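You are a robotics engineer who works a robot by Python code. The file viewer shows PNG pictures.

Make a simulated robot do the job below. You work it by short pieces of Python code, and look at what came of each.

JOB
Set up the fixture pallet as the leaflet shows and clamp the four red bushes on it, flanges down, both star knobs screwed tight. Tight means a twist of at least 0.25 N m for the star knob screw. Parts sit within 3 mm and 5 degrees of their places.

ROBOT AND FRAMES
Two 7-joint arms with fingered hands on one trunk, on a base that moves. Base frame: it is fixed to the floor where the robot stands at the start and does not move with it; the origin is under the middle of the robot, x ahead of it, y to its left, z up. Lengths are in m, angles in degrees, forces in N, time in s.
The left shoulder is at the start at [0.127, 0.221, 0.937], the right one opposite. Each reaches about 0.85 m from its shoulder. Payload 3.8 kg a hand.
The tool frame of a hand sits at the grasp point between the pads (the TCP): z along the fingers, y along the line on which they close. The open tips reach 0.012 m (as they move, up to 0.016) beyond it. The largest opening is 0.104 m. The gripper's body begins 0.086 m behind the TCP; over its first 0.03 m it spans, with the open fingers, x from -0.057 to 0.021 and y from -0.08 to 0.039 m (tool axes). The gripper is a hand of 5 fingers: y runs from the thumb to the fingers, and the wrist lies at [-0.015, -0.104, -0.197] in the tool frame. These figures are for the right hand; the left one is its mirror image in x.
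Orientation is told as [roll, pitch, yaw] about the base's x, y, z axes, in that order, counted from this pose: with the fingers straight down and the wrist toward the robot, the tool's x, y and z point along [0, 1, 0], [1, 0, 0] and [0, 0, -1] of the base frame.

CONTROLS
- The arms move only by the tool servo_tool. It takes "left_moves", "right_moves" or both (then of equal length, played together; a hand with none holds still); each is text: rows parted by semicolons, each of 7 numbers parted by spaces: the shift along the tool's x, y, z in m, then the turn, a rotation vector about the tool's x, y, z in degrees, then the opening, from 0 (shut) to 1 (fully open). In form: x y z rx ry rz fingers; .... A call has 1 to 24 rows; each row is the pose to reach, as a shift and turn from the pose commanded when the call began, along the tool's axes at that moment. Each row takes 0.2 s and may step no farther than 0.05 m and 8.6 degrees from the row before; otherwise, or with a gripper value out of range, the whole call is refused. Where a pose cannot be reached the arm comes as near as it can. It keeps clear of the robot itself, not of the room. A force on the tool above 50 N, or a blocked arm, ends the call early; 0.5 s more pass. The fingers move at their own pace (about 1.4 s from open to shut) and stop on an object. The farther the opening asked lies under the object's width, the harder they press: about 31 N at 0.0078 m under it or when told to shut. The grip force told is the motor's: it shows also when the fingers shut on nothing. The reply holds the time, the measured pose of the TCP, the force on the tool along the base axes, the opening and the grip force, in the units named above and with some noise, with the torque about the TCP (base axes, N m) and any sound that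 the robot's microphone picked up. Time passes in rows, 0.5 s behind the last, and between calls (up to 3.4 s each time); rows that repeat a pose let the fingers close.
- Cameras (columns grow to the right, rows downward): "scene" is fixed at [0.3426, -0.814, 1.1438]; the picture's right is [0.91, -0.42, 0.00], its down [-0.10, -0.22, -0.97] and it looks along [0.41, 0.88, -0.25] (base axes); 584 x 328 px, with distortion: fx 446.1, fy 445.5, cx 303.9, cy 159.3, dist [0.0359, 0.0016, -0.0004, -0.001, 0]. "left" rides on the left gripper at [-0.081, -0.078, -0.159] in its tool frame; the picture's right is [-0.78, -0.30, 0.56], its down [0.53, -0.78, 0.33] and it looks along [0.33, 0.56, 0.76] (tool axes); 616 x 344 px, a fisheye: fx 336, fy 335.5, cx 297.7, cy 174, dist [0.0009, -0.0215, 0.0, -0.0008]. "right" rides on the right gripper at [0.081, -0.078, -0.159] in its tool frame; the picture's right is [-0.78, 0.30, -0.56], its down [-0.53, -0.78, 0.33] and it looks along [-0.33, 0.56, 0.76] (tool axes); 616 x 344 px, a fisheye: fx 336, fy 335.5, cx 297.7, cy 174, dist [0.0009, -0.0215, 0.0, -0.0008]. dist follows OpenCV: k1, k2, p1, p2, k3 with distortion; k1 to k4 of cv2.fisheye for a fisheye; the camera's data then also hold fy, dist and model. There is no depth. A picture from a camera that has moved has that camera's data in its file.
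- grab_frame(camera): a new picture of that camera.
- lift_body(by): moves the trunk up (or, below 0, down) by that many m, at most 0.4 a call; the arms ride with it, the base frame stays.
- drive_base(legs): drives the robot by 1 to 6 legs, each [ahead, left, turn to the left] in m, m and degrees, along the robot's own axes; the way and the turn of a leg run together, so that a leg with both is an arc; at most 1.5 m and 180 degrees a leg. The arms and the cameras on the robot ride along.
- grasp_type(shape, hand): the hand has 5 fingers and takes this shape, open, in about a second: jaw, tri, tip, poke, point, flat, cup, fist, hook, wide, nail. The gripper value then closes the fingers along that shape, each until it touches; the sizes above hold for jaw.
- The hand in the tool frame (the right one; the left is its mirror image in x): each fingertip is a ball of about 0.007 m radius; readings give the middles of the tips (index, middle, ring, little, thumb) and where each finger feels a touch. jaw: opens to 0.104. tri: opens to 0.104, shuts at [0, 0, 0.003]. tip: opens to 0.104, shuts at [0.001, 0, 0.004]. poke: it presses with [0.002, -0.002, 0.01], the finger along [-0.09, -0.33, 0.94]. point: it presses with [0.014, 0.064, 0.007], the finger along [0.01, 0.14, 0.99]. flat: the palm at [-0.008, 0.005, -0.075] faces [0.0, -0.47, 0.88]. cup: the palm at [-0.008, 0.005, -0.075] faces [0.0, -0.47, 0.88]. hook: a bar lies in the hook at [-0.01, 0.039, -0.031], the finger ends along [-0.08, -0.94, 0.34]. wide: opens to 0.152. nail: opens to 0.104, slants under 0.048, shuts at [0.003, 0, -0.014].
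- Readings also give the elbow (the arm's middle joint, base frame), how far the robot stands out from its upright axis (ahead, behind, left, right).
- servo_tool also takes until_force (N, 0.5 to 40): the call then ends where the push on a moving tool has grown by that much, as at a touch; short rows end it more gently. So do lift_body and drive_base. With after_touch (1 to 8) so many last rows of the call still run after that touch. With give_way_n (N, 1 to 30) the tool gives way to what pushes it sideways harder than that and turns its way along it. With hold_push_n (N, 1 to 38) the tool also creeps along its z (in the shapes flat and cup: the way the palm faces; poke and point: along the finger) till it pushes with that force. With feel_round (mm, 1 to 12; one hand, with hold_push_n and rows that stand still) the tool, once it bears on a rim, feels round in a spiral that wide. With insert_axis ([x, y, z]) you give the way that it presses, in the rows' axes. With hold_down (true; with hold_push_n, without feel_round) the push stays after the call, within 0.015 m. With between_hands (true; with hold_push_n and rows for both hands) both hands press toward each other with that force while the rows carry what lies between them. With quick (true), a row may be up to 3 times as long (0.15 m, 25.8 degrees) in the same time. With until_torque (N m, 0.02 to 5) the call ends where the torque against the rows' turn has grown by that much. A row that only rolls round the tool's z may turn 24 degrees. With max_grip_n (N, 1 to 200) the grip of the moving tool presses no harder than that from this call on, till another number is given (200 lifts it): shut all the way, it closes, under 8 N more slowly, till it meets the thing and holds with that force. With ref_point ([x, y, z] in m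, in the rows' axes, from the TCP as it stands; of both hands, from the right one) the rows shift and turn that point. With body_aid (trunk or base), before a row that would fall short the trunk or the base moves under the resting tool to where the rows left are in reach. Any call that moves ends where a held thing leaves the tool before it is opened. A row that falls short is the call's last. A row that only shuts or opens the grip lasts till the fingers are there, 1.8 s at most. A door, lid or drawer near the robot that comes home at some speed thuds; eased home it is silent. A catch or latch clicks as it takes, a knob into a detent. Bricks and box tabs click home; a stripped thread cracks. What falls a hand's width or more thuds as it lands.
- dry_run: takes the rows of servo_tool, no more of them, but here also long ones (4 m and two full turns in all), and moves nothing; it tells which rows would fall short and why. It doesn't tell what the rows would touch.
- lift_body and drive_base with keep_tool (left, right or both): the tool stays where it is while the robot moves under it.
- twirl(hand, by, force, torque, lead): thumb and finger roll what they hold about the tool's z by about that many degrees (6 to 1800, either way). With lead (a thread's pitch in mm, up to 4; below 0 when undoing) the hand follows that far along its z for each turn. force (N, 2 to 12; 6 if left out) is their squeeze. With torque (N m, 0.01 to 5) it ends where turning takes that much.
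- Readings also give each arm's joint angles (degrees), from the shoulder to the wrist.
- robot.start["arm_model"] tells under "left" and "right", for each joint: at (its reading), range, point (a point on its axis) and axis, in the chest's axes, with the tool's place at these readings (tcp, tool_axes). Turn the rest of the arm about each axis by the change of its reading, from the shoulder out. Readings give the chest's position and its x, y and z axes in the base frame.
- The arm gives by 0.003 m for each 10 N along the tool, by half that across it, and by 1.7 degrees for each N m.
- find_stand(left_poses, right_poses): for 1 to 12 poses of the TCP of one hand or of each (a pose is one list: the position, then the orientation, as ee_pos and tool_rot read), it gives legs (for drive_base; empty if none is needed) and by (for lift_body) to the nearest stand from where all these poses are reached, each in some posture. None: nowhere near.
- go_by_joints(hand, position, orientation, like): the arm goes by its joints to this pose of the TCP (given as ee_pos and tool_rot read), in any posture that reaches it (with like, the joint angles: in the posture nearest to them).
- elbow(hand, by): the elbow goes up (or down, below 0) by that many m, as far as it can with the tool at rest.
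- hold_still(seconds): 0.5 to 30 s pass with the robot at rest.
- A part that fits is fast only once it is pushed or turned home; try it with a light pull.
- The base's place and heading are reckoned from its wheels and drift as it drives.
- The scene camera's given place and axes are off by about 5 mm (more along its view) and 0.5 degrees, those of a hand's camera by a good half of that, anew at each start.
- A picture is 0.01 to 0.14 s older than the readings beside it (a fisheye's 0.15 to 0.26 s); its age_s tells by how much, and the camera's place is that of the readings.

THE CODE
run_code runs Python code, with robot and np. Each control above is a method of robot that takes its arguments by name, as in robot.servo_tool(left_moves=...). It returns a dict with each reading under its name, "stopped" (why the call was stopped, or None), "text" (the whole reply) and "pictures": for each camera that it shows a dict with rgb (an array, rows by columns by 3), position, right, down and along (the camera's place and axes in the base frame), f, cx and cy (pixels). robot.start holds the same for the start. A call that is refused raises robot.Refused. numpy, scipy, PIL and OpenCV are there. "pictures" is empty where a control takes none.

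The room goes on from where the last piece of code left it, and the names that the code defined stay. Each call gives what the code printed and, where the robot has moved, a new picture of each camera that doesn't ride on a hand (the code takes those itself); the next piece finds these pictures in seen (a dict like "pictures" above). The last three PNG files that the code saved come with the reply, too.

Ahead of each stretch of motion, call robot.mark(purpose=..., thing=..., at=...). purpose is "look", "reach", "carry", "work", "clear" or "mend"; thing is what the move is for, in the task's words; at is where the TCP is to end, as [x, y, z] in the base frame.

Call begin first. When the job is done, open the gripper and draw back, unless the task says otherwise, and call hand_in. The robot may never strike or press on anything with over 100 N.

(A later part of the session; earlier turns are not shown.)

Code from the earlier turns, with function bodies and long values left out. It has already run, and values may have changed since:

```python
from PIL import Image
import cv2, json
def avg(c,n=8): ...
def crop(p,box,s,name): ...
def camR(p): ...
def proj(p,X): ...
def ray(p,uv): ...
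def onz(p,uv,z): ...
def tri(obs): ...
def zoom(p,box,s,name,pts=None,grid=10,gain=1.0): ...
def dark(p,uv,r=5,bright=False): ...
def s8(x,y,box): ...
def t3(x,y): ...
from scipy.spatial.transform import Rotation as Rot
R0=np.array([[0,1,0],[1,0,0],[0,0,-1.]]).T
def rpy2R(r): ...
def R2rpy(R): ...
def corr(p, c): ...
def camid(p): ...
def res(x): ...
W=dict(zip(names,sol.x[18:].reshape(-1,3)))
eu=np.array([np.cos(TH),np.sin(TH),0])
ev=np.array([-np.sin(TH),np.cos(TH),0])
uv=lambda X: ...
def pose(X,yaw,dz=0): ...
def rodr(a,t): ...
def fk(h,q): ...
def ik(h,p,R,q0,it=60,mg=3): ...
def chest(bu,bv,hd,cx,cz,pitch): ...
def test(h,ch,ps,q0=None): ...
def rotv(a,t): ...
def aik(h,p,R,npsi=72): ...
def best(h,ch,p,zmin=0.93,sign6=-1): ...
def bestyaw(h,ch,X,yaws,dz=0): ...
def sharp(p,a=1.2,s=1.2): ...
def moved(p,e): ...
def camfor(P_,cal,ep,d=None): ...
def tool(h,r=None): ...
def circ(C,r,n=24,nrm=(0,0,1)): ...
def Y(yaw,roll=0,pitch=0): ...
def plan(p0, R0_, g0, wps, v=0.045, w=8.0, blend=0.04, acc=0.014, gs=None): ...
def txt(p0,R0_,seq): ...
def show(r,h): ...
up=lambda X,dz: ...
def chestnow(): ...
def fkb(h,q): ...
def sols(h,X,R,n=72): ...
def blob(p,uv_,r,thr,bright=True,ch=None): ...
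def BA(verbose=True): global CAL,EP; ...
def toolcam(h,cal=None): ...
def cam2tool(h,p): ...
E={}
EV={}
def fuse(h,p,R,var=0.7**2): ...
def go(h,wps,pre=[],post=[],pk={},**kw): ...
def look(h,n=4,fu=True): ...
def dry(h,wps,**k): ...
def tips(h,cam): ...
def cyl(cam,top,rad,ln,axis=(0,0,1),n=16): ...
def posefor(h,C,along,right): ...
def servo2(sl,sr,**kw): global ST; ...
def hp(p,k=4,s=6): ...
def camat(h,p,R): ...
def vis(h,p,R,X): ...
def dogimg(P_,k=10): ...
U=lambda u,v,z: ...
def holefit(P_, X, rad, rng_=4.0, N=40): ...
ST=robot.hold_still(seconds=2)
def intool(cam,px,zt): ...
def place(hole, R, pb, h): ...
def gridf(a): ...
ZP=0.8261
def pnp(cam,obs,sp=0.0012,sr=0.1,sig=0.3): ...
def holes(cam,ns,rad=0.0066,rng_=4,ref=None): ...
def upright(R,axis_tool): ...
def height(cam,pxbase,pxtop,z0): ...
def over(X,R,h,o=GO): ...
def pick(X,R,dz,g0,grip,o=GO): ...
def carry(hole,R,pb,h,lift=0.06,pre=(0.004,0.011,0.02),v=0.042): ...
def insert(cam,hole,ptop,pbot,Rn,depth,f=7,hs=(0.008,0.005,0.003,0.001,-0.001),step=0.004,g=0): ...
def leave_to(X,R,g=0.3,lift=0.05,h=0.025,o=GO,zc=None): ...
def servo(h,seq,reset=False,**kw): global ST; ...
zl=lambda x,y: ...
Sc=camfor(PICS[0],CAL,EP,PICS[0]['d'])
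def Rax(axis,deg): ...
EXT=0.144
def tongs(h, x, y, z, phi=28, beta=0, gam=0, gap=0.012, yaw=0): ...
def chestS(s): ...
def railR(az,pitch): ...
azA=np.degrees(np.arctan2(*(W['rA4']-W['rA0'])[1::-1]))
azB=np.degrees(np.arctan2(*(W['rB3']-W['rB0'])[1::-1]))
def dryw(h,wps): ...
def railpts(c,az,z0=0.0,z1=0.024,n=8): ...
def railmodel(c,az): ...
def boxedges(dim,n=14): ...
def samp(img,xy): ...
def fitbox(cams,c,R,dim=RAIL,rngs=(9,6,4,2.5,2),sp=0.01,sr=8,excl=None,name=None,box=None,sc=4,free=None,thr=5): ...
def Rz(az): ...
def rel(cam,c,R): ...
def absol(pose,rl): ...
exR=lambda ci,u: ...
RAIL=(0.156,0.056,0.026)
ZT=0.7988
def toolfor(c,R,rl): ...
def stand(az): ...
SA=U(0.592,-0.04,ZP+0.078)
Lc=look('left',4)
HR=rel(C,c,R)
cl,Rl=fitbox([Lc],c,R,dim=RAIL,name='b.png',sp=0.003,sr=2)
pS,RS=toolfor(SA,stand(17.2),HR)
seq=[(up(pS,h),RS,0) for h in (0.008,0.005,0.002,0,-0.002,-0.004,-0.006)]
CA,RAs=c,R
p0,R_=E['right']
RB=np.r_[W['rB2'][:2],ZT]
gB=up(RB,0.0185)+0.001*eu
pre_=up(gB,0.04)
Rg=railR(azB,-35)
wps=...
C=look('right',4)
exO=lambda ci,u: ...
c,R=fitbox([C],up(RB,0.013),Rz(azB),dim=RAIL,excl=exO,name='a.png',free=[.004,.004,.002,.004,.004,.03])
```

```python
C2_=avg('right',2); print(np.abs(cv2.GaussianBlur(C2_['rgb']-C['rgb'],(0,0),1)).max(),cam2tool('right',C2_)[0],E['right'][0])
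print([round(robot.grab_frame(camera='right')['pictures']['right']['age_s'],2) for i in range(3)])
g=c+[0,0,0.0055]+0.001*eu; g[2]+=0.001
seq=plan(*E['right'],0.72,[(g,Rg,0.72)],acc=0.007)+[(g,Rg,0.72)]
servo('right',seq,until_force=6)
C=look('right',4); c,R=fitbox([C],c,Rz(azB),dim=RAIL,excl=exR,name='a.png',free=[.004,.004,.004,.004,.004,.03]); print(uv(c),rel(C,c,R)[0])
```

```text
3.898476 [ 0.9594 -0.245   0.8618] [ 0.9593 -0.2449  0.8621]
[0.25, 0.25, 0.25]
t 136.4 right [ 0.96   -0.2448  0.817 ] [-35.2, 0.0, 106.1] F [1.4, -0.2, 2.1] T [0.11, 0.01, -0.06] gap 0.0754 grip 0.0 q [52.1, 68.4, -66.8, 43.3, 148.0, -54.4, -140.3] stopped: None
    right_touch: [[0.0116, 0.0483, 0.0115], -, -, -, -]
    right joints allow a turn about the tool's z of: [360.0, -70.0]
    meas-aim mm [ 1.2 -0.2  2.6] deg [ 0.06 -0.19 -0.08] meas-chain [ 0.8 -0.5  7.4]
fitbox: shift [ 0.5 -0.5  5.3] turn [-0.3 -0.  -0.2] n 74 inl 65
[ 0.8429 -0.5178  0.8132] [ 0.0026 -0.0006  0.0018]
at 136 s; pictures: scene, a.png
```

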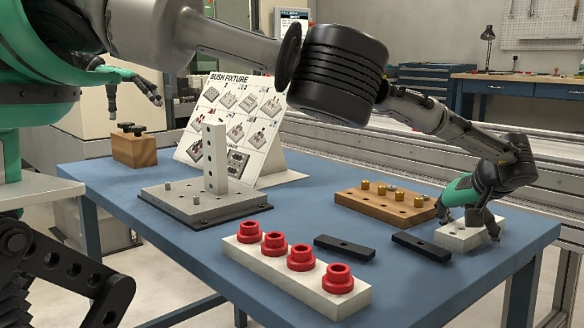

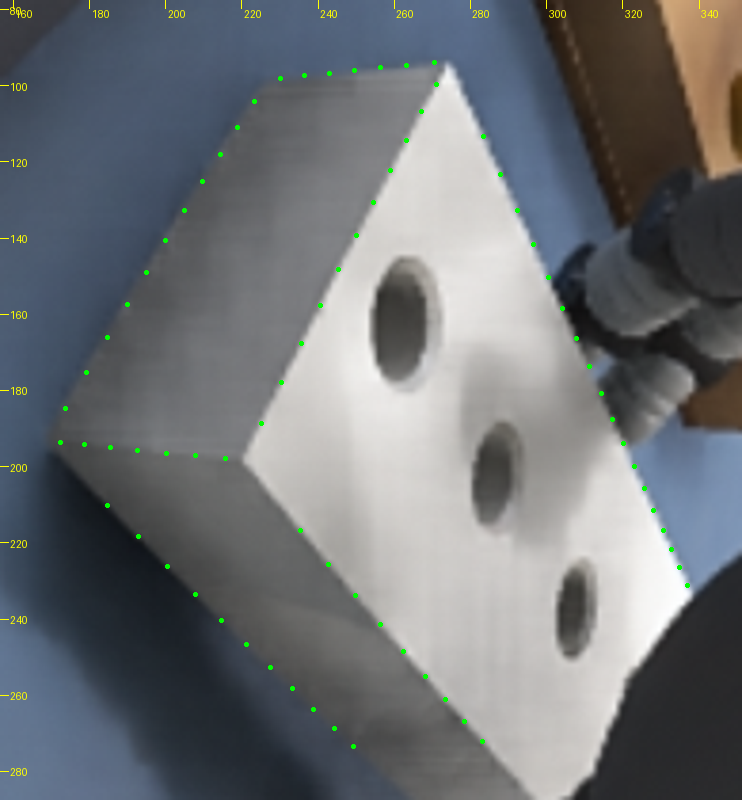

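```python
p0,R_=E['right']; g=up(p0,0.0028)-0.0015*ev*0+0.001*ev
servo('right',[(g,R_,0.72),(g,R_,0),(g,R_,0),(up(g,0.004),R_,0),(up(g,0.012),R_,0),(up(g,0.02),R_,0),(up(g,0.02),R_,0)],max_grip_n=24); print(ST['right_fingertips'])
C=look('right',4); c,R=fitbox([C],*absol(C['tool'],HR),dim=RAIL,excl=exR,name='a.png'); HR=rel(C,c,R); print(HR[0],Rot.from_matrix(HR[1]).as_euler('xyz',degrees=True))
SB=U(0.675,-0.215,0.80+0.078); AZB=-28
pS,RS=toolfor(SB,stand(AZB),HR)
if ST['right_gripper_force']>15:
    robot.mark(purpose="mend",thing="white rail 2 (stand it on end to grip it by the end)",at=[float(x) for x in pS])
    p0,R_=E['right']
    go('right',[(up(p0,0.08)-0.02*eu,railR(azB,-30),None),(U(0.72,-0.33,0.95),railR(-10,20),None),(up(pS,0.05),RS,None),(up(pS,0.012),RS,None)],post=[(up(pS,0.012),RS,0)]*2); print(ST['right_fingertips'])
    C=look('right',4); c,R=fitbox([C],*absol(C['tool'],HR),dim=RAIL,excl=exR,name='b.png'); HR=rel(C,c,R); print(uv(c),R[:,0])
```

```text
t 139.1 right [ 0.9591 -0.2453  0.8378] [-35.2, 0.3, 106.2] F [-0.1, 0.5, -2.7] T [0.01, 0.03, 0.0] gap 0.0453 grip 24.3 q [49.6, 71.2, -60.5, 48.3, 142.7, -54.4, -135.7] stopped: None
    right_touch: [[0.0087, 0.0268, 0.0032], [-0.0076, 0.0268, 0.0035], -, -, [0.0003, -0.0285, 0.0028]]
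    right joints allow a turn about the tool's z of: [120.0, -80.0]
    meas-aim mm [ 0.2 -1.8 -1.2] deg [-0.25 -0.13  0.01] meas-chain [ 0.1 -1.8  5.4]
[[0.0092, 0.0307, 0.0041], [-0.0083, 0.0312, 0.0042], [-0.0252, -0.0065, -0.0653], [-0.0369, -0.0064, -0.0698], [0.0004, -0.0342, 0.0032]]
fitbox: shift [0.7 0.8 0.3] turn [ 1.   0.7 -1.2] n 74 inl 68
[ 0.0034 -0.0015  0.0017] [ 179.7874  -35.1245 -179.8132]
t 143.2 right [ 0.7128 -0.0056  0.8872] [55.1, -0.2, 61.7] F [-0.3, 0.1, -2.4] T [0.01, -0.01, 0.03] gap 0.0448 grip 23.8 q [49.9, 68.7, -65.3, 81.4, 147.4, -56.5, -30.4] stopped: None
    right_mean force: [-0.01, -0.08, -2.76]
    right_touch: [[0.0087, 0.0267, 0.004], [-0.0081, 0.0272, 0.0036], -, -, [0.0013, -0.0289, 0.0032]]
    right joints allow a turn about the tool's z of: [160.0, -60.0]
    meas-aim mm [ 0.7  0.5 -1. ] deg [ 0.15  0.18 -0.19] meas-chain [0.3 0.2 1. ]
[[0.0092, 0.0307, 0.0041], [-0.0083, 0.0312, 0.0042], [-0.0242, -0.004, -0.0654], [-0.0369, -0.0064, -0.0698], [0.0004, -0.0342, 0.0032]]
fitbox: shift [-0.1  0.1 -0.3] turn [ 0.2  0.3 -0.1] n 73 inl 62
[ 0.6756 -0.2143  0.8891] [-0.0074  0.006  -1.    ]
at 143 s; pictures: scene, a.png, b.png
```

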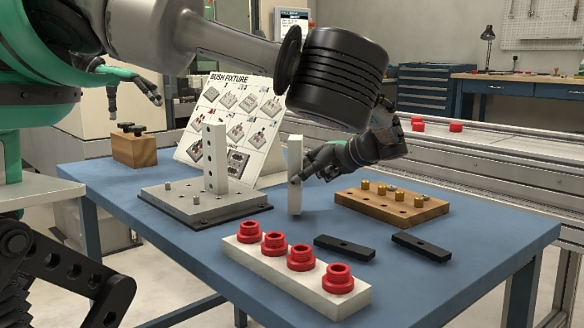

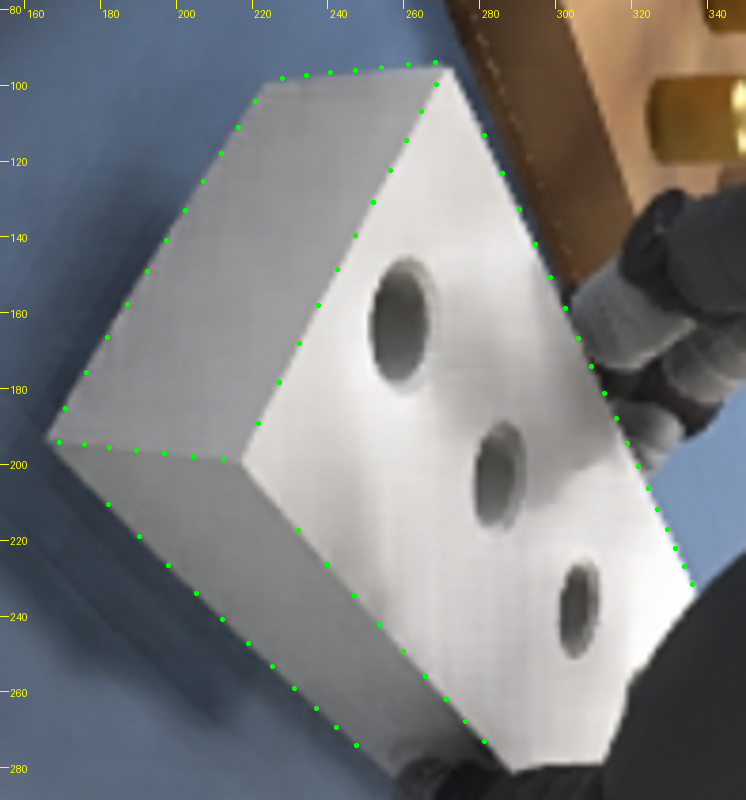

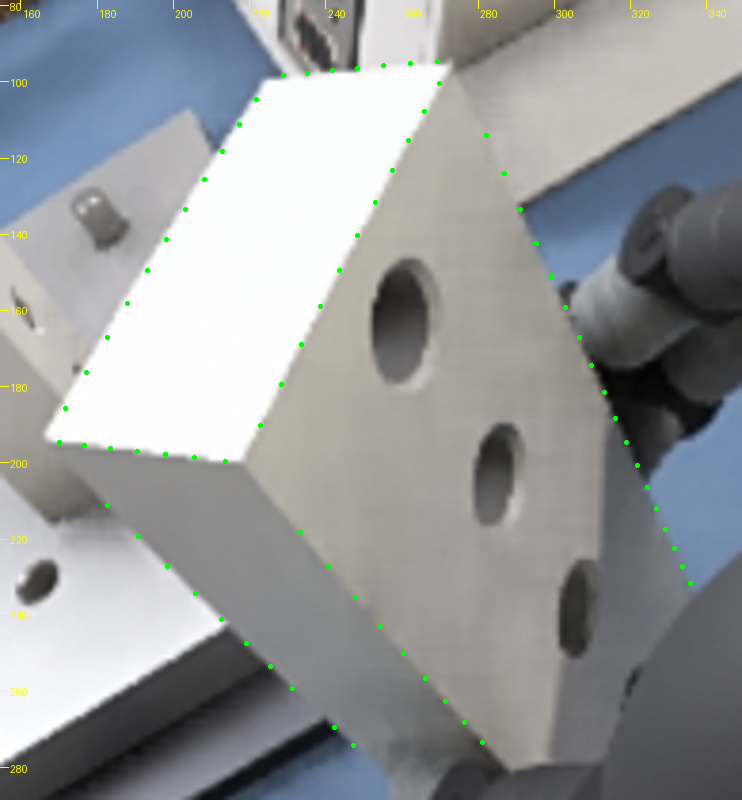

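```python
AZB=-73; SB=U(0.69,-0.205,0.8005+0.078)
pS,RS=toolfor(SB,stand(AZB),HR)
def Tgrip(h,top,az,phi=28):
    s=1 if h=='left' else -1
    R=Rz(az)@Rax([1,0,0],-s*phi)@R0
    return top-R@np.array([0,-0.0015,0.003]),R
pT,RT=Tgrip('right',up(SB,0.064),107)
dryw('right',[(up(pS,0.012),RS),(pS,RS),(pS-0.05*ev+[0,0,0.04],RS),(up(pT,0.06)-0.03*ev,Tgrip('right',SB,70,40)[1]),(up(pT,0.04),RT),(pT,RT),(up(pT,0.05),RT),(U(0.62,-0.3,1.03),Tgrip('right',SB,36)[1])])
```

```text
every row is in reach
at 143 s; pictures: scene
```

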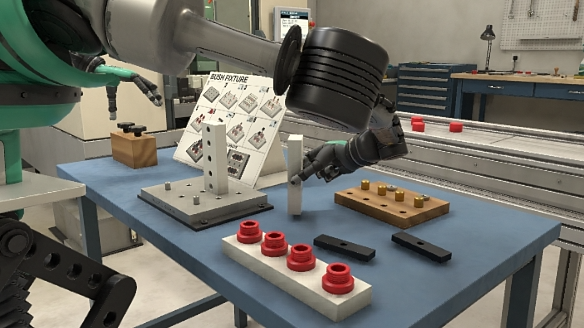

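```python
ims=[avg(c,3) for c in ('scene','left','right')]
for c,p in zip(('scene','left','right'),ims):
    Image.fromarray(p['rgb'].astype(np.uint8)).resize((p['rgb'].shape[1]*2,p['rgb'].shape[0]*2),Image.LANCZOS).save(c+'_now.png')
print(ST['text'])
print(HR, CA, RAs, SB if 'SB' in globals() else None, EXT)
```

```text
time_s: 143.2
left_ee_pos: [0.45, 0.4421, 0.979]
left_tool_rot: [-7.9, -17.7, -16.4]
left_force: [0.1, -0.5, 0.1]
left_mean force: [0.24, -0.22, 0.1]
left_ft_torque: [0.0, 0.0, 0.0]
left_finger_gap: 0.1039
left_gripper_force: 0.2
left_shape: jaw
left_fingertips: [[-0.0056, 0.0582, 0.0033], [0.0103, 0.0588, 0.0042], [0.0278, 0.06, -0.0001], [0.0429, 0.0581, -0.0194], [0.0, -0.0585, 0.0032]]
left_joint angles: [-53.5, 107.7, 42.9, 96.9, 154.0, -39.2, -66.1]
left_elbow: [0.0162, 0.4106, 1.2288]
right_ee_pos: [0.7128, -0.0056, 0.8872]
right_tool_rot: [55.1, -0.2, 61.7]
right_force: [-0.3, 0.1, -2.4]
right_mean force: [-0.01, -0.08, -2.76]
right_ft_torque: [0.01, -0.01, 0.03]
right_finger_gap: 0.0448
right_gripper_force: 23.8
right_shape: tri
right_fingertips: [[0.0092, 0.0307, 0.0041], [-0.0083, 0.0312, 0.0042], [-0.0242, -0.004, -0.0654], [-0.0369, -0.0064, -0.0698], [0.0004, -0.0342, 0.0032]]
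right_touch: [[0.0087, 0.0267, 0.004], [-0.0081, 0.0272, 0.0036], -, -, [0.0013, -0.0289, 0.0032]]
right_joint angles: [49.9, 68.7, -65.3, 81.4, 147.4, -56.5, -30.4]
right_elbow: [0.5839, -0.3815, 1.1081]
right joints allow a turn about the tool's z of: [160.0, -60.0]
trunk travel left (down, up): [-0.269, 0.187]
robot x, y, heading: [0.1869, -0.071, 35.6]
stands out: [0.587, 0.37, 0.562, 0.545]
chest position: [0.1877, -0.0723, 1.1963]
chest axes: [[0.809, 0.5802, -0.0944], [-0.5828, 0.8126, 0.0001], [0.0768, 0.0549, 0.9955]]
(array([ 0.0033, -0.0015,  0.002 ]), array([[-0.8139, -0.0014, -0.581 ],
       [-0.0016,  1.    , -0.0001],
       [ 0.5809,  0.0008, -0.8139]])) [0.5773 0.1353 0.9053] [[-0.0055 -0.2704  0.9627]
 [-0.0189  0.9626  0.2703]
 [-0.9998 -0.0167 -0.0104]] [0.7198 0.0082 0.8785] 0.144
at 143 s; pictures: scene_now.png, left_now.png, right_now.png
```

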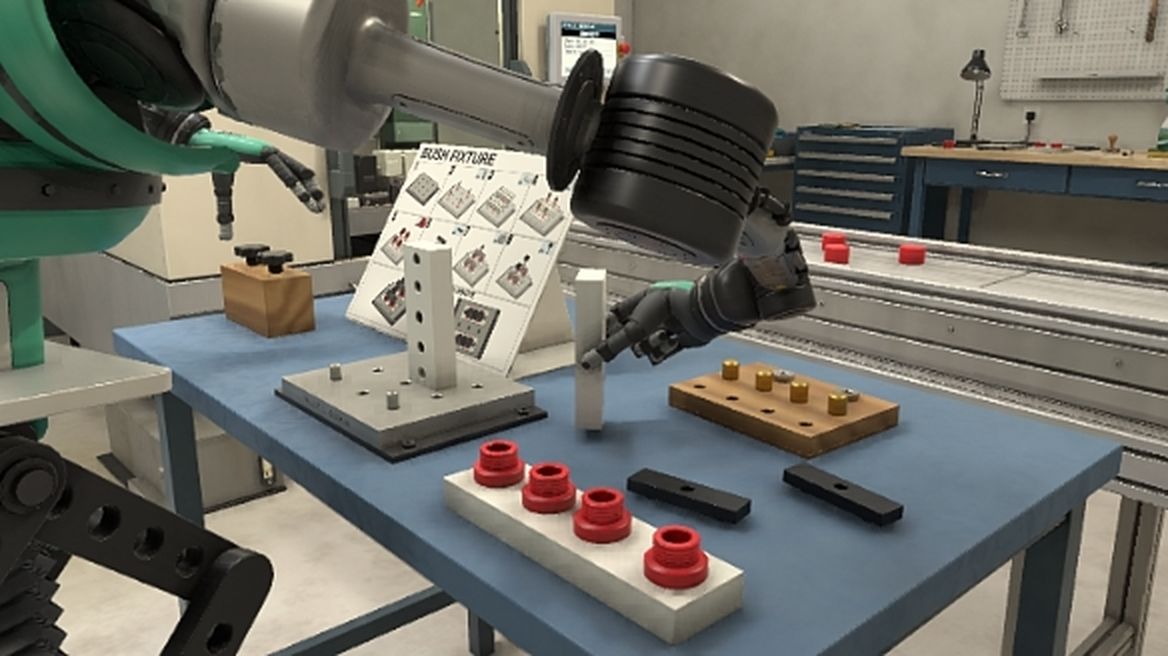

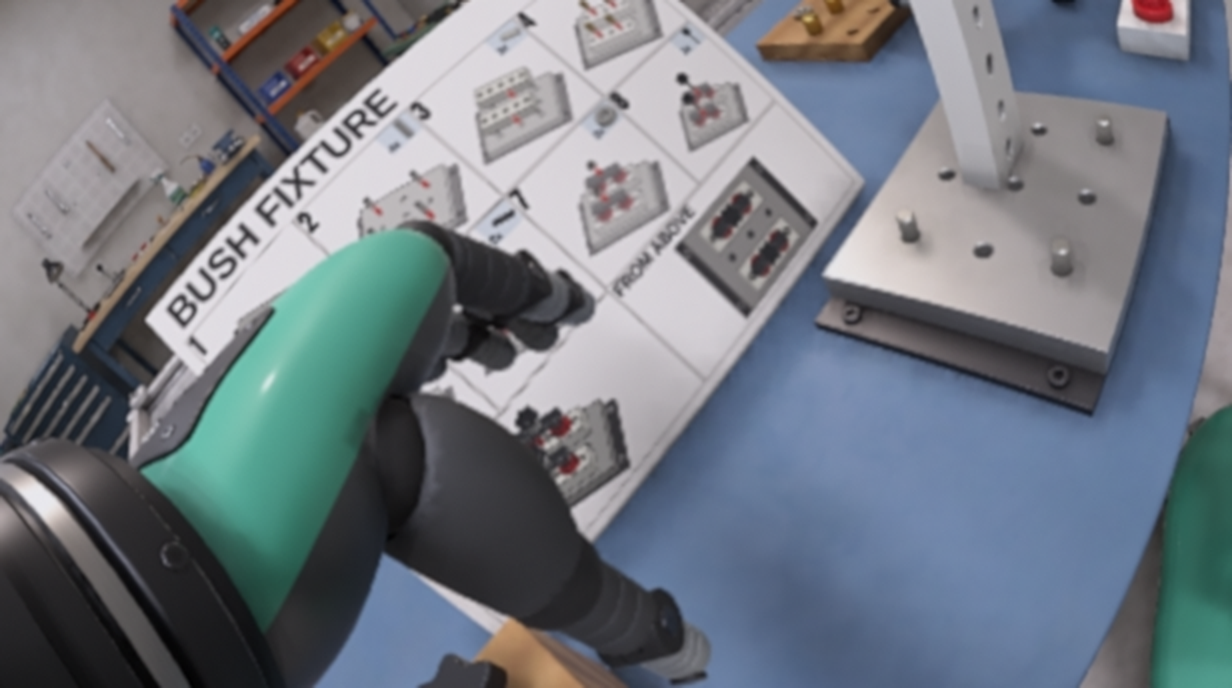

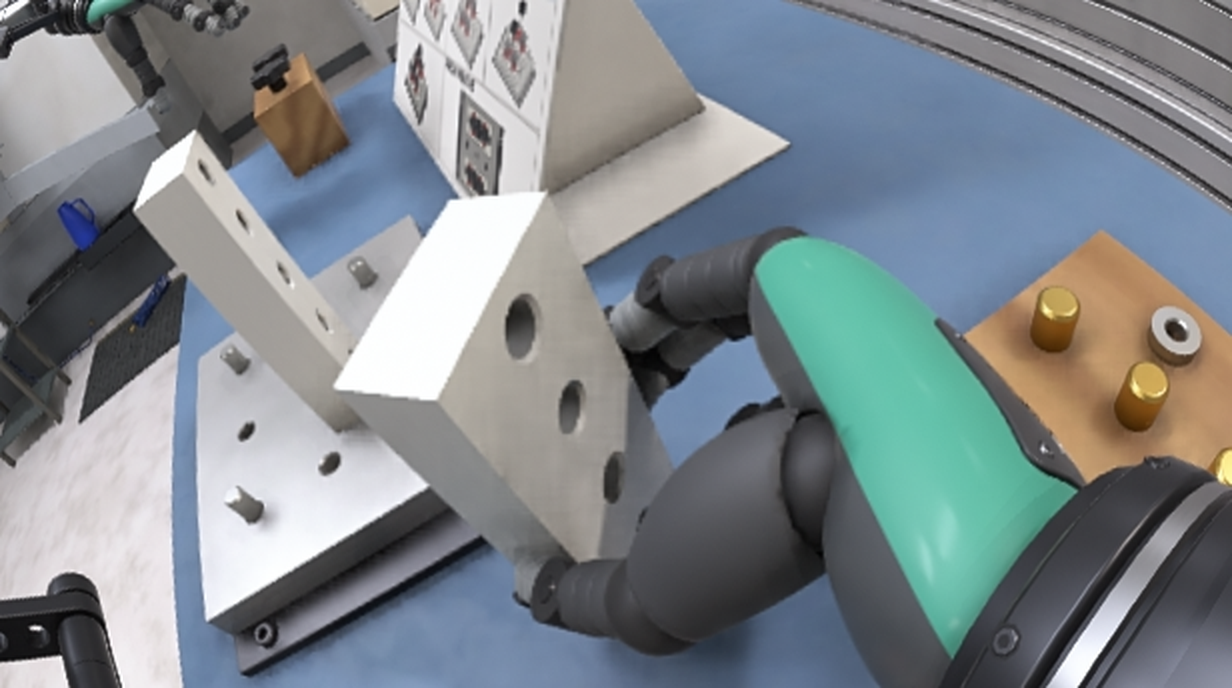

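```python
AZB=-73
cam=look('right',4)
cB,RB=absol(cam['tool'],HR)
print(uv(cB),cB[2],RB.round(3))
c2,R2=fitbox([cam],cB,RB,dim=RAIL,name='fit.png')
print(rel(cam,c2,R2))
pS,RS=toolfor(SB,stand(AZB),HR); print(pS,R2rpy(RS))
print(RB[:,0], stand(AZB)[:,0], RB[:,2], stand(AZB)[:,2])
dry('right',[(up(pS,0.006),RS,0)])
```

```text
[ 0.6757 -0.2141  0.889 ] 0.8890480886254803 [[-0.007  0.474  0.881]
 [ 0.006  0.881 -0.474]
 [-1.     0.002 -0.009]]
fitbox: shift [ 0.1 -0.4 -0.1] turn [-0.3 -0.1  0.1] n 92 inl 69
(array([ 0.0031, -0.0018,  0.0018]), array([[-0.816 , -0.0033, -0.5781],
       [-0.0054,  1.    ,  0.0019],
       [ 0.578 ,  0.0047, -0.816 ]]))
[0.7222 0.0052 0.877 ] [54.4826 -0.0942 17.0082]
[-0.0074  0.0062 -1.    ] [ 0. -0. -1.] [ 0.8805 -0.4739 -0.0095] [ 0.2924 -0.9563  0.    ]
8 every row is in reach
at 143 s; pictures: scene, fit.png
```

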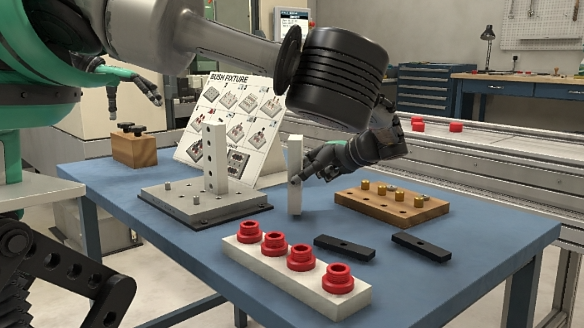

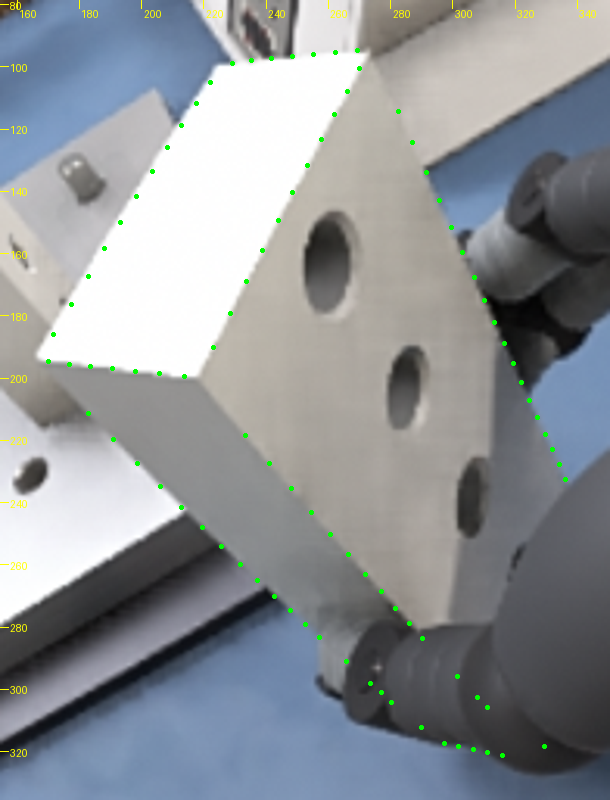

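```python
HR=(0.5*(HR[0]+rel(cam,c2,R2)[0]), HR[1])
pS,RS=toolfor(SB,stand(AZB),HR)
robot.mark(purpose="mend",thing="rail (tongs for the dropped dowel)",at=[float(x) for x in pS])
go('right',[(up(pS,0.005),RS,0)])
seq=[(up(pS,z),RS,0) for z in (0.002,0.0,-0.002,-0.004)]
r=servo('right',seq,reset=True,until_force=4)
cam=look('right',4)
cB,RB=fitbox([cam],*absol(cam['tool'],HR),dim=RAIL,name='fit.png'); print(uv(cB),cB[2],RB.round(3))
```

```text
t 145.4 right [0.7222 0.0035 0.8831] [54.6, -0.2, 17.1] F [0.4, 0.1, -2.3] T [-0.02, -0.05, -0.04] gap 0.0448 grip 24.1 q [15.9, 83.7, -44.5, 114.6, 160.7, 3.9, -23.8] stopped: None
    right_touch: [[0.0085, 0.027, 0.0042], [-0.0078, 0.0272, 0.0035], -, -, [0.0011, -0.0286, 0.0037]]
    right joints allow a turn about the tool's z of: [0.0, 0.0]
    meas-aim mm [-0.1 -1.9  1.1] deg [ 0.14 -0.07  0.09] meas-chain [-0.  -1.3  2.4]
t 147.0 right [0.7209 0.0067 0.8769] [54.6, -0.1, 17.1] F [0.4, 0.2, -1.4] T [-0.02, 0.0, -0.02] gap 0.0444 grip 23.2 q [15.6, 82.6, -44.6, 113.7, 159.9, 3.7, -23.8] stopped: stopped in row 4 (right hand): the force on the tool changed by as much as was asked; the commanded pose now lies on the row's line, as far along as the tool got
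    right_touch: [[0.0093, 0.0267, 0.0043], [-0.0073, 0.0267, 0.0038], -, -, [0.001, -0.029, 0.0031]]
    right joints allow a turn about the tool's z of: [0.0, 0.0]
    stopped in row 4 (right hand): the force on the tool changed by as much as was asked; the commanded pose now lies on the row's line, as far along as the tool got
    meas-aim mm [-1.4  1.3  3.9] deg [0.11 0.03 0.09] meas-chain None
fitbox: shift [ 0.1  0.2 -0.3] turn [-0.4  0.2  0.2] n 96 inl 72
[ 0.6896 -0.2043  0.8776] 0.8776397931863427 [[-0.003  0.955  0.297]
 [-0.006  0.297 -0.955]
 [-1.    -0.005  0.005]]
at 147 s; pictures: scene, fit.png
```

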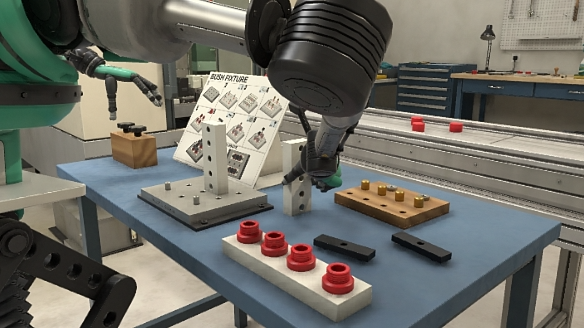

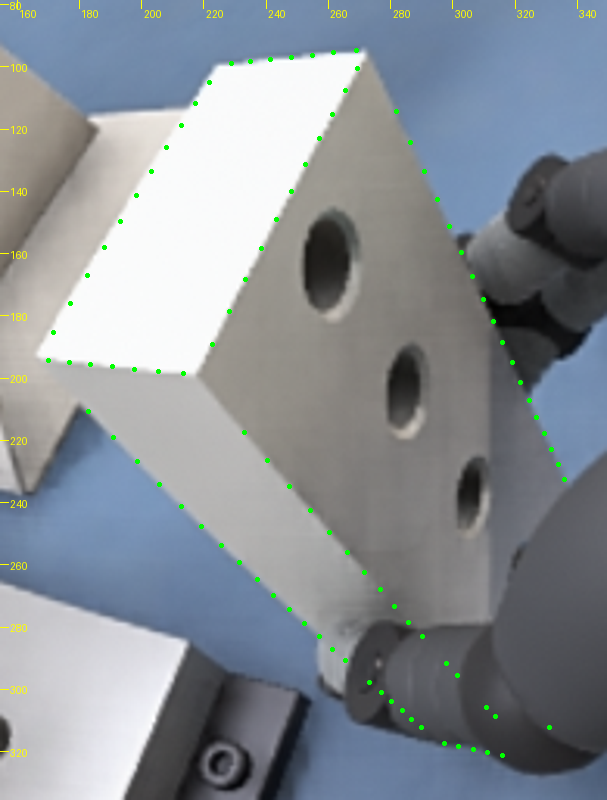

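```python
CB=cB.copy(); CB[2]=0.8785
pT,RT=Tgrip('right',up(CB,0.064),107.2)
p0,R_=E['right']
wps=[(p0-0.045*ev+np.array([0,0,0.04]),R_,0.72),(up(pT,0.06)-0.03*ev,Tgrip('right',SB,70,40)[1],0.6),(up(pT,0.035),RT,0.5)]
seq=plan(p0,R_,0.72,wps); print(len(seq))
def boxd(P,c,R,dim=RAIL):
    q=np.abs((P-c)@R)-np.array(dim)/2
    return np.linalg.norm(np.maximum(q,0),axis=1)+np.minimum(q.max(1),0)
def handpts(g,h='right'):
    w=0.007+0.052*g
    P=[]
    for t in np.linspace(0,1,8):
        for x in (0.008,-0.009): P.append([x,w*(1-t)+0.04*t,0.004-0.07*t])
        P.append([0,-(w+0.001)*(1-t)-0.04*t,0.003-0.07*t])
    P+= [[-0.024,-0.004,-0.065],[-0.037,-0.006,-0.07],[-0.03,0.02,-0.045],[-0.045,0.02,-0.05]]
    P=np.array(P)
    if h=='left': P[:,0]*=-1
    return P
print(RAIL)
for p,R,g in seq:
    P=p+handpts(g)@R.T
    print(uv(p).round(3),round(p[2],3),R2rpy(R).round(0),round(g,2),(boxd(P,CB,RB).min()*1000-8).round(1),(boxd(P,CA,RAs).min()*1000-8).round(1))
print(robot.dry_run(right_moves=txt(p0,R_,seq))['text'].split('\n')[0])
```

```text
16
(0.156, 0.056, 0.026)
[ 0.691 -0.218  0.885] 0.885 [55. -0. 17.] 0.72 8.0 143.2
[ 0.691 -0.237  0.903] 0.903 [55. -0. 17.] 0.72 13.5 162.0
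[ 0.691 -0.247  0.924] 0.924 [54. -1. 21.] 0.71 17.4 174.9
[ 0.691 -0.248  0.935] 0.935 [52. -1. 28.] 0.69 12.1 181.5
[ 0.691 -0.246  0.947] 0.947 [50. -2. 36.] 0.68 5.2 185.5
[ 0.691 -0.243  0.96 ] 0.96 [47. -2. 43.] 0.66 2.2 183.4
[ 0.691 -0.24   0.972] 0.972 [45. -2. 50.] 0.65 4.5 175.7
[ 0.691 -0.238  0.984] 0.984 [43. -1. 58.] 0.63 12.4 168.4
[ 0.691 -0.234  0.994] 0.994 [41. -1. 65.] 0.61 21.3 161.2
[ 0.691 -0.229  0.998] 0.998 [39. -0. 72.] 0.59 24.5 153.2
[ 0.691 -0.225  0.997] 0.997 [37. -1. 79.] 0.57 24.4 146.0
[ 0.691 -0.219  0.994] 0.994 [35. -1. 87.] 0.56 22.0 138.5
[ 0.691 -0.214  0.989] 0.989 [32. -1. 94.] 0.54 19.1 131.1
[ 0.691 -0.208  0.985] 0.985 [ 30.  -1. 100.] 0.52 18.0 125.0
[ 0.691 -0.205  0.982] 0.982 [ 29.  -0. 105.] 0.51 18.2 121.3
[ 0.691 -0.203  0.98 ] 0.98 [ 28.   0. 107.] 0.5 18.5 119.5
every row is in reach
at 147 s; pictures: scene
```

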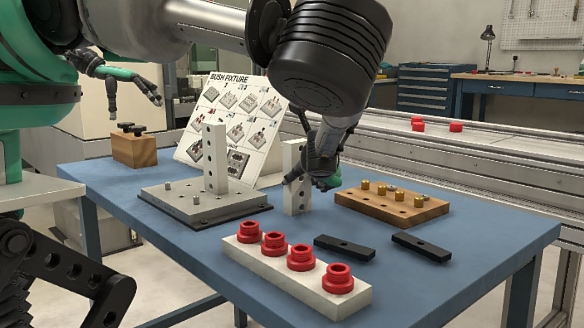

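```python
wps=[(p0-0.055*ev+np.array([0,0,0.065]),R_,0.72),(up(pT,0.065)-0.035*ev,Tgrip('right',SB,62,42)[1],0.6),(up(pT,0.035),RT,0.5)]
seq=plan(p0,R_,0.72,wps); print(len(seq))
print([ (boxd(p+handpts(g)@R.T,CB,RB).min()*1000-8).round(0) for p,R,g in seq])
d=robot.dry_run(right_moves=txt(p0,R_,seq))['text'].split('\n')[0]; print(d)
if 'every row' in d:
    robot.mark(purpose="mend",thing="rail (tongs for the dropped dowel)",at=[float(x) for x in pT])
    r=servo('right',[(p0,R_,0.72)]+seq+[seq[-1]],reset=True)
    cam=look('right',4); Image.fromarray(cam['rgb'].astype(np.uint8)).resize((1232,688),Image.LANCZOS).save('r.png')
    cB2,RB2=fitbox([cam],CB,RB,dim=RAIL,name='fit.png'); print(uv(cB2),cB2[2],RB2.round(3))
```

```text
16
[np.float64(8.0), np.float64(12.0), np.float64(26.0), np.float64(20.0), np.float64(17.0), np.float64(18.0), np.float64(20.0), np.float64(25.0), np.float64(28.0), np.float64(28.0), np.float64(27.0), np.float64(23.0), np.float64(19.0), np.float64(18.0), np.float64(18.0), np.float64(18.0)]
every row is in reach
t 152.6 right [0.7209 0.0111 0.9801] [28.2, 0.2, 107.2] F [0.0, 0.9, -0.1] T [-0.01, 0.02, 0.01] gap 0.0512 grip 0.0 q [-54.1, 140.4, 25.9, 72.9, -2.5, 72.9, 107.4] stopped: None
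    right joints allow a turn about the tool's z of: [50.0, -20.0]
    meas-aim mm [ 0.9  0.5 -0. ] deg [-0.25  0.13 -0.  ] meas-chain [ 0.9  0.5 -0. ]
fitbox: shift [-1.3  1.6  2.8] turn [1.5 1.1 0.8] n 64 inl 58
[ 0.6888 -0.2025  0.8813] 0.8812927602164984 [[-0.023  0.95   0.311]
 [ 0.02   0.311 -0.95 ]
 [-1.    -0.016 -0.027]]
at 153 s; pictures: scene, r.png, fit.png
```

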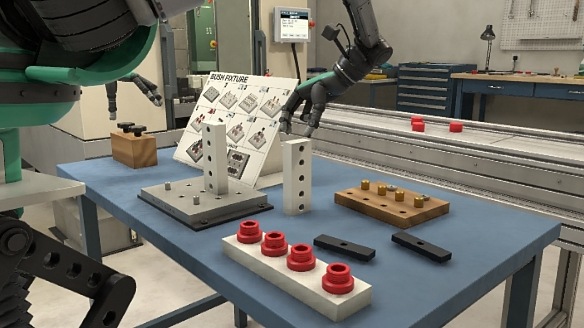

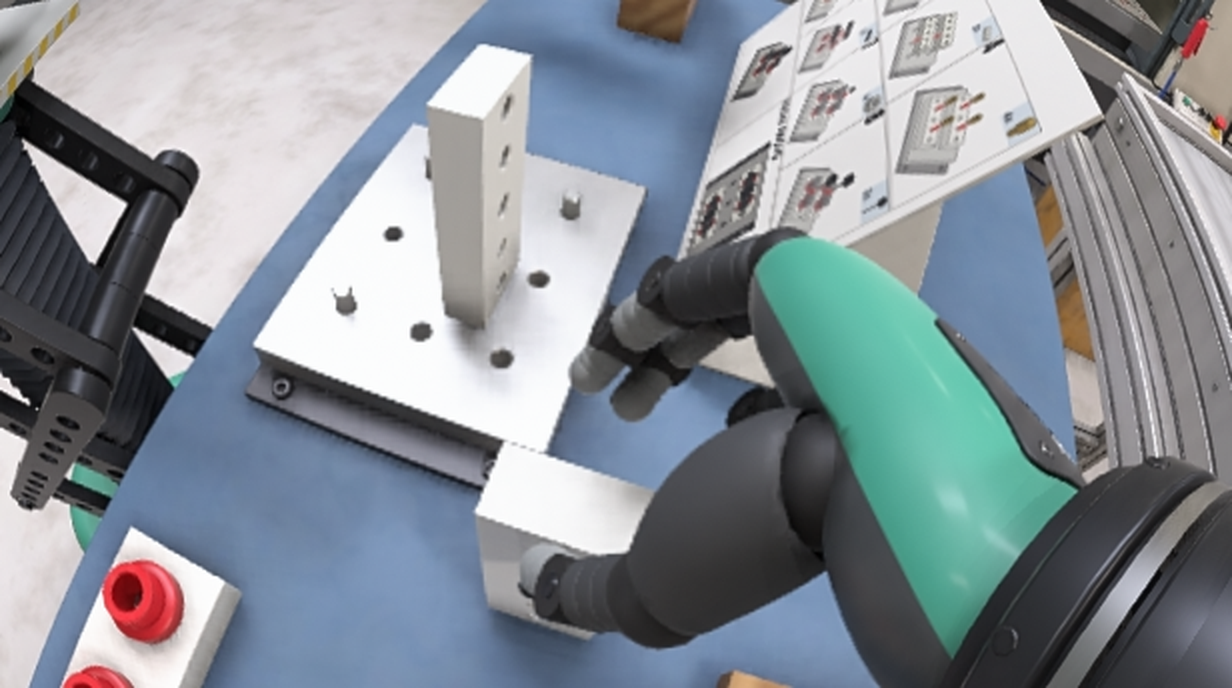

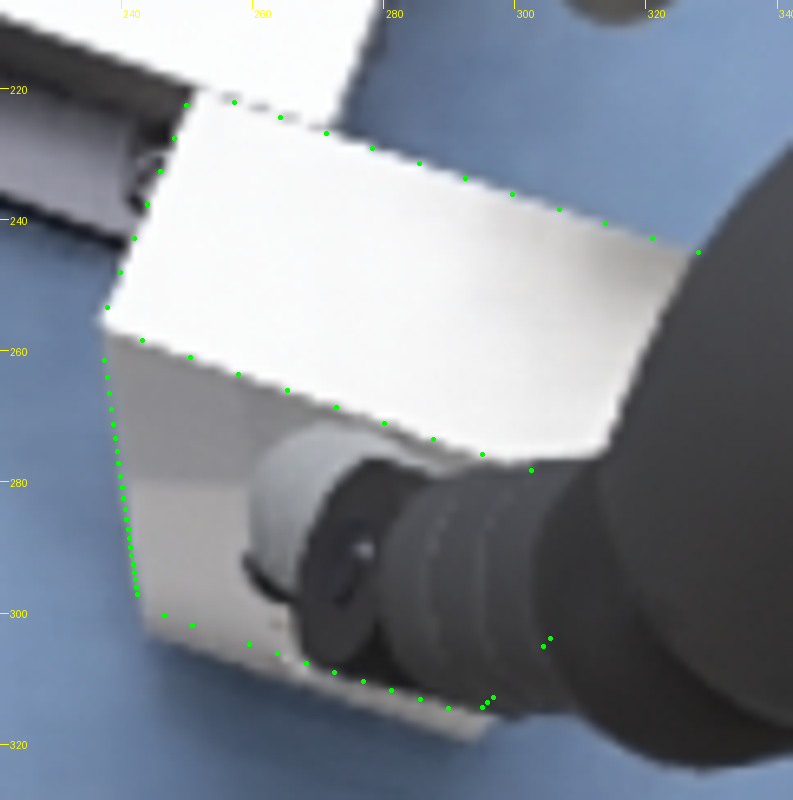

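```python
ob=holes(cam,['h01','h10','h20','h21'])
camp=pnp(cam,ob)
sc_=dict(Sc); sc_['rgb']=avg('scene',4)['rgb']
Rv=stand(np.degrees(np.arctan2(RB[1,2],RB[0,2])))
fr=[0.01,0.01,0.0003,1e-4,1e-4,0.1]
cB3,RB3=fitbox([camp,sc_],CB,Rv,dim=RAIL,name='fit.png',free=fr,rngs=(4,2.5,2,2)); print(uv(cB3),cB3[2],np.degrees(np.arctan2(RB3[1,2],RB3[0,2])))
cB4,RB4=fitbox([camp],CB,Rv,dim=RAIL,free=fr,rngs=(4,2.5,2,2)); print(uv(cB4),cB4[2],np.degrees(np.arctan2(RB4[1,2],RB4[0,2])))
print(ST['right_fingertips'],ST['right_elbow'])
```

```text
h01 [-3.6 -0.9] 6.4 0.26 40
   h10 [-3.  -0.3] 6.7 0.22 40
   h20 [-3.6  0.5] 6.7 0.21 40
   h21 [-4.  -0.2] 6.6 0.25 40
pnp: tool shift mm [ 2.9  0.1 -0.2] rms px 0.27
fitbox: shift [ 2.3  1.1 -2.4] turn [-0.  -0.   0.8] n 186 inl 153
[ 0.6921 -0.2039  0.8761] 0.8760530664135887 -71.93123803907176
fitbox: shift [2.7 0.7 0.1] turn [-0.   0.   0.6] n 67 inl 60
[ 0.6923 -0.2045  0.8786] 0.8786078611180107 -72.16382040396057
[[0.0086, 0.0327, 0.0035], [-0.009, 0.0331, 0.0044], [-0.0249, -0.0072, -0.0548], [-0.0359, -0.0081, -0.0608], [-0.0005, -0.0338, 0.004]] [0.6263, -0.2476, 1.2913]
at 153 s; pictures: fit.png
```

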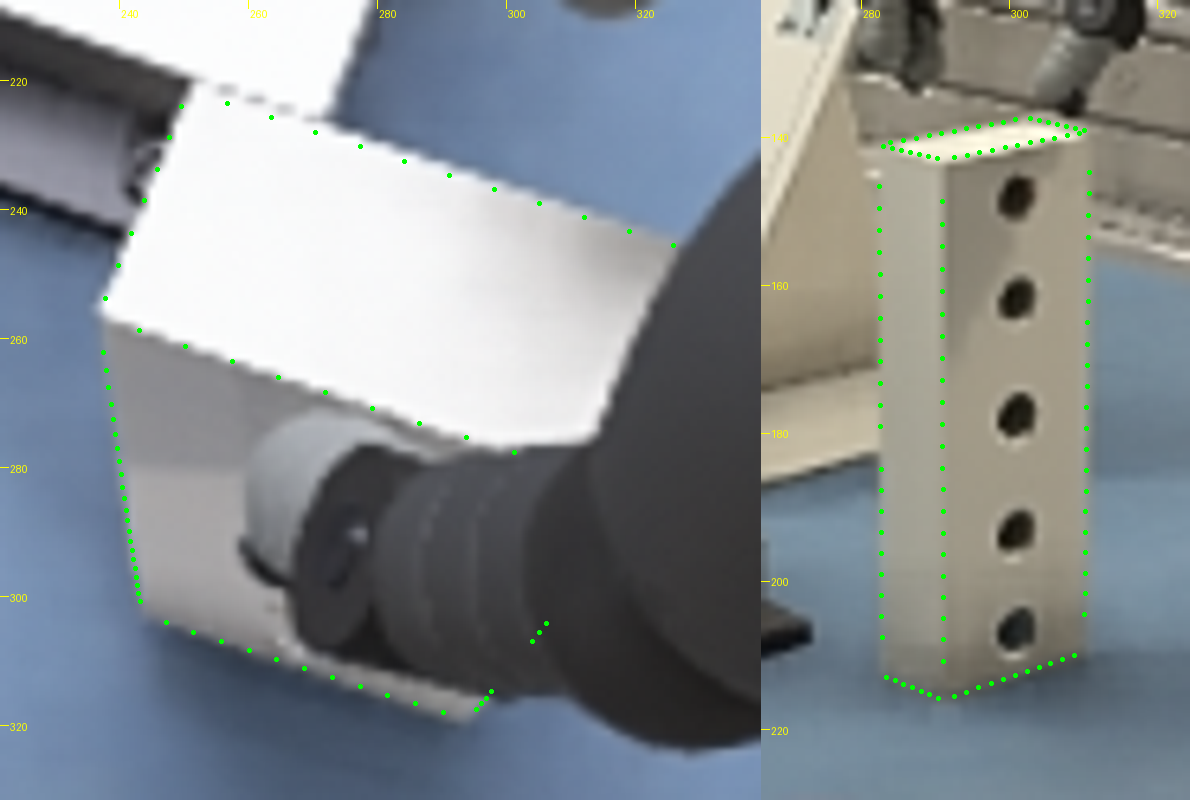

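```python
E['right']=camp['tool']; EV['right']=0.3
CB=cB4.copy(); CB[2]=0.8785; RBs=RB4.copy(); azB=np.degrees(np.arctan2(RB4[1,2],RB4[0,2]))+180
pT,RT=Tgrip('right',up(CB,0.064),azB)
seq=plan(*E['right'],0.5,[(pT,RT,0.42)],acc=0.007)+[(pT,RT,0.0)]
r=servo('right',seq,max_grip_n=24); print(ST['right_fingertips'])
cam=look('right',4); Image.fromarray(cam['rgb'].astype(np.uint8)).resize((1232,688),Image.LANCZOS).save('r.png')
sc_=dict(Sc); sc_['rgb']=avg('scene',4)['rgb']
c5,R5=fitbox([sc_],CB,RBs,dim=RAIL,name='fit.png',rngs=(4,2.5,2,2),sp=0.003,sr=3); print(uv(c5),c5[2],R5.round(3))
```

```text
t 155.6 right [0.7191 0.0117 0.9455] [27.8, -0.2, 107.7] F [0.5, -0.2, 0.6] T [0.03, 0.03, 0.02] gap 0.02 grip 23.4 q [-58.8, 140.7, 26.5, 71.5, -2.0, 71.0, 103.8] stopped: None
    right_touch: [[0.0087, 0.0129, 0.0031], [-0.0096, 0.0135, 0.0023], -, -, [-0.0006, -0.0135, -0.0009]]
    right joints allow a turn about the tool's z of: [50.0, -20.0]
    meas-aim mm [-3.6  0.4  0.4] deg [ 0.25 -0.13 -0.14] meas-chain [-1.   1.8 -0.3]
[[0.0091, 0.0174, 0.0039], [-0.01, 0.017, 0.0035], [-0.0247, -0.0075, -0.0602], [-0.0356, -0.0077, -0.0673], [-0.0005, -0.0132, 0.0022]]
fitbox: shift [ 3.1 -3.  -2.3] turn [-6.9 -1.3  1.9] n 115 inl 105
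[ 0.6944 -0.2083  0.8762] 0.8762121054834251 [[ 0.024  0.942  0.336]
 [-0.12   0.336 -0.934]
 [-0.992 -0.018  0.121]]
at 156 s; pictures: scene, r.png, fit.png
```

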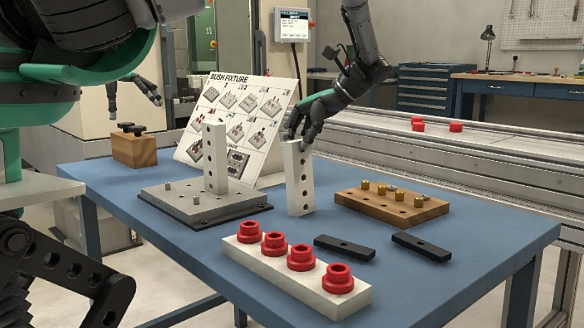

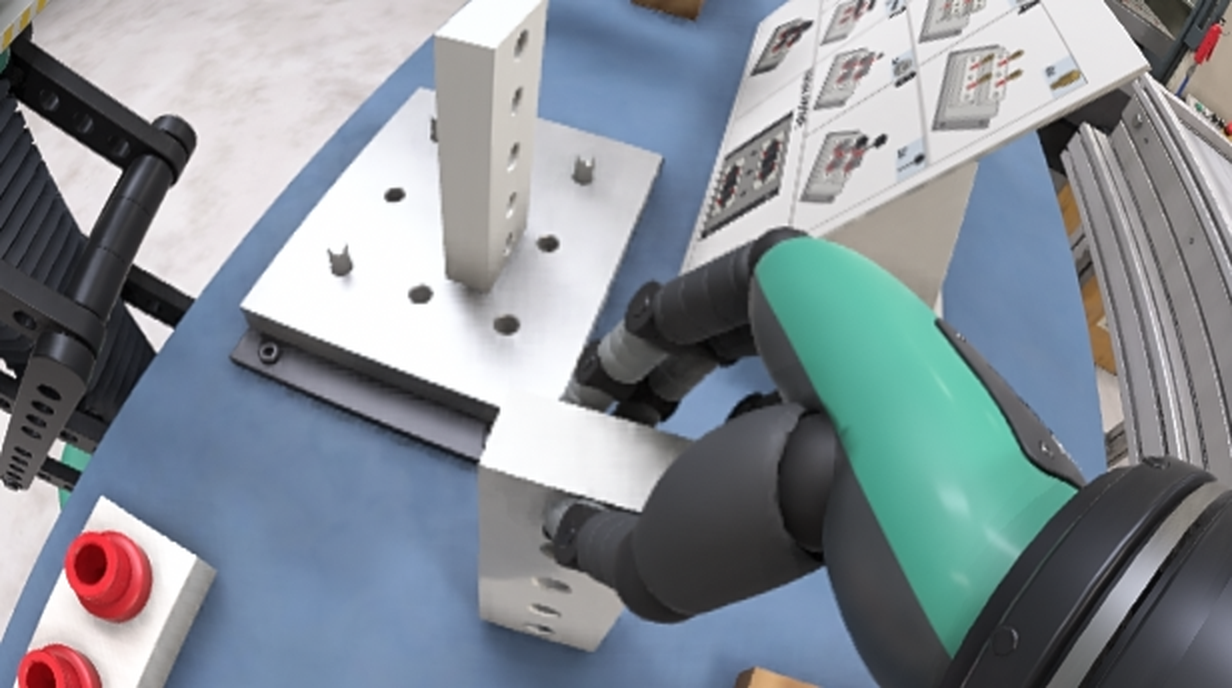

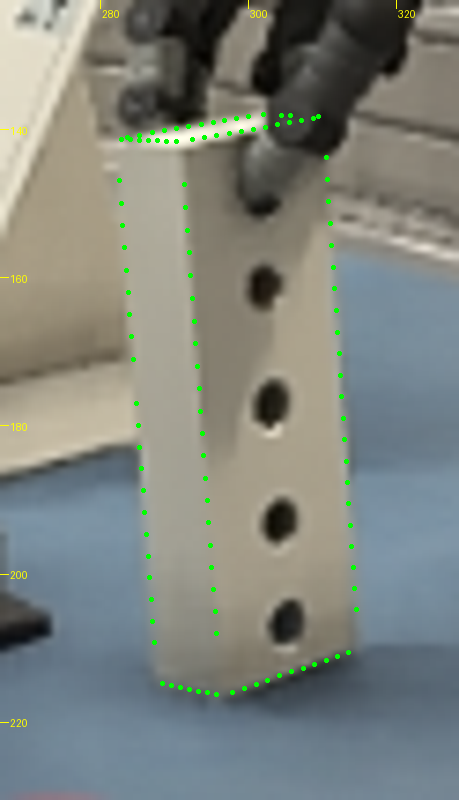

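```python
p0,R_=E['right']
r=servo('right',[(up(p0,z),R_,0) for z in (0.003,0.009,0.016,0.02,0.02,0.02)]); print(ST['right_fingertips'])
def inhand(h,rl,name='fit.png',**k):
    cam=look(h,4); c,R=absol(cam['tool'],rl)
    c,R=fitbox([cam],c,R,dim=RAIL,name=name,**k); o=rel(cam,c,R)
    tipw=o[0]+o[1][:,0]*0.078*np.sign(o[1][2,0])
    print('in hand: centre',(o[0]*1000).round(1),'axis',o[1][:,0].round(3),'tip',(tipw*1000).round(1),'normal',o[1][:,2].round(3))
    return o,cam
HR0=rel(dict(tool=(pT,RT)),c5+np.array([0,0,0.003]),R5)
HR,cam=inhand('right',HR0,rngs=(6,4,2.5,2))
sc_=dict(Sc); sc_['rgb']=avg('scene',4)['rgb']
c5,R5=fitbox([sc_],*absol(cam['tool'],HR),dim=RAIL,name='fit2.png',rngs=(4,2.5,2,2),sp=0.003,sr=3); print(uv(c5),c5[2],R5.round(3))
```

```text
t 156.9 right [0.7209 0.0105 0.9649] [27.8, -0.1, 107.7] F [0.4, -0.4, -3.2] T [0.02, 0.01, -0.02] gap 0.0201 grip 24.2 q [-55.9, 140.5, 25.9, 72.3, -2.2, 72.4, 105.3] stopped: None
    right_mean force: [-0.06, -0.14, -2.06]
    right_touch: [[0.0088, 0.0134, 0.0022], [-0.0105, 0.0135, 0.0029], -, -, [0.0007, -0.0125, -0.0018]]
    right joints allow a turn about the tool's z of: [50.0, -20.0]
    meas-aim mm [ 1.8 -0.8 -0.3] deg [-0.07 -0.11 -0.04] meas-chain [ 0.8  0.6 -0.9]
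[[0.009, 0.017, 0.0035], [-0.01, 0.017, 0.0035], [-0.0249, -0.0048, -0.0646], [-0.0371, -0.0051, -0.0701], [-0.0005, -0.0132, 0.0022]]
fitbox: shift [-0.2 -3.   1.3] turn [ 0.9 -0.   1.2] n 69 inl 65
in hand: centre [-29.9  -8.1  57.3] axis [-0.462 -0.107  0.88 ] tip [-65.9 -16.4 126. ] normal [ 0.002 -0.993 -0.119]
fitbox: shift [ 2.2 -1.6 -3. ] turn [-1.1  0.2 -0.6] n 118 inl 103
[ 0.6923 -0.2125  0.8975] 0.8975416437414473 [[ 0.023  0.938  0.346]
 [-0.119  0.346 -0.931]
 [-0.993 -0.02   0.119]]
at 157 s; pictures: scene, fit.png, fit2.png
```

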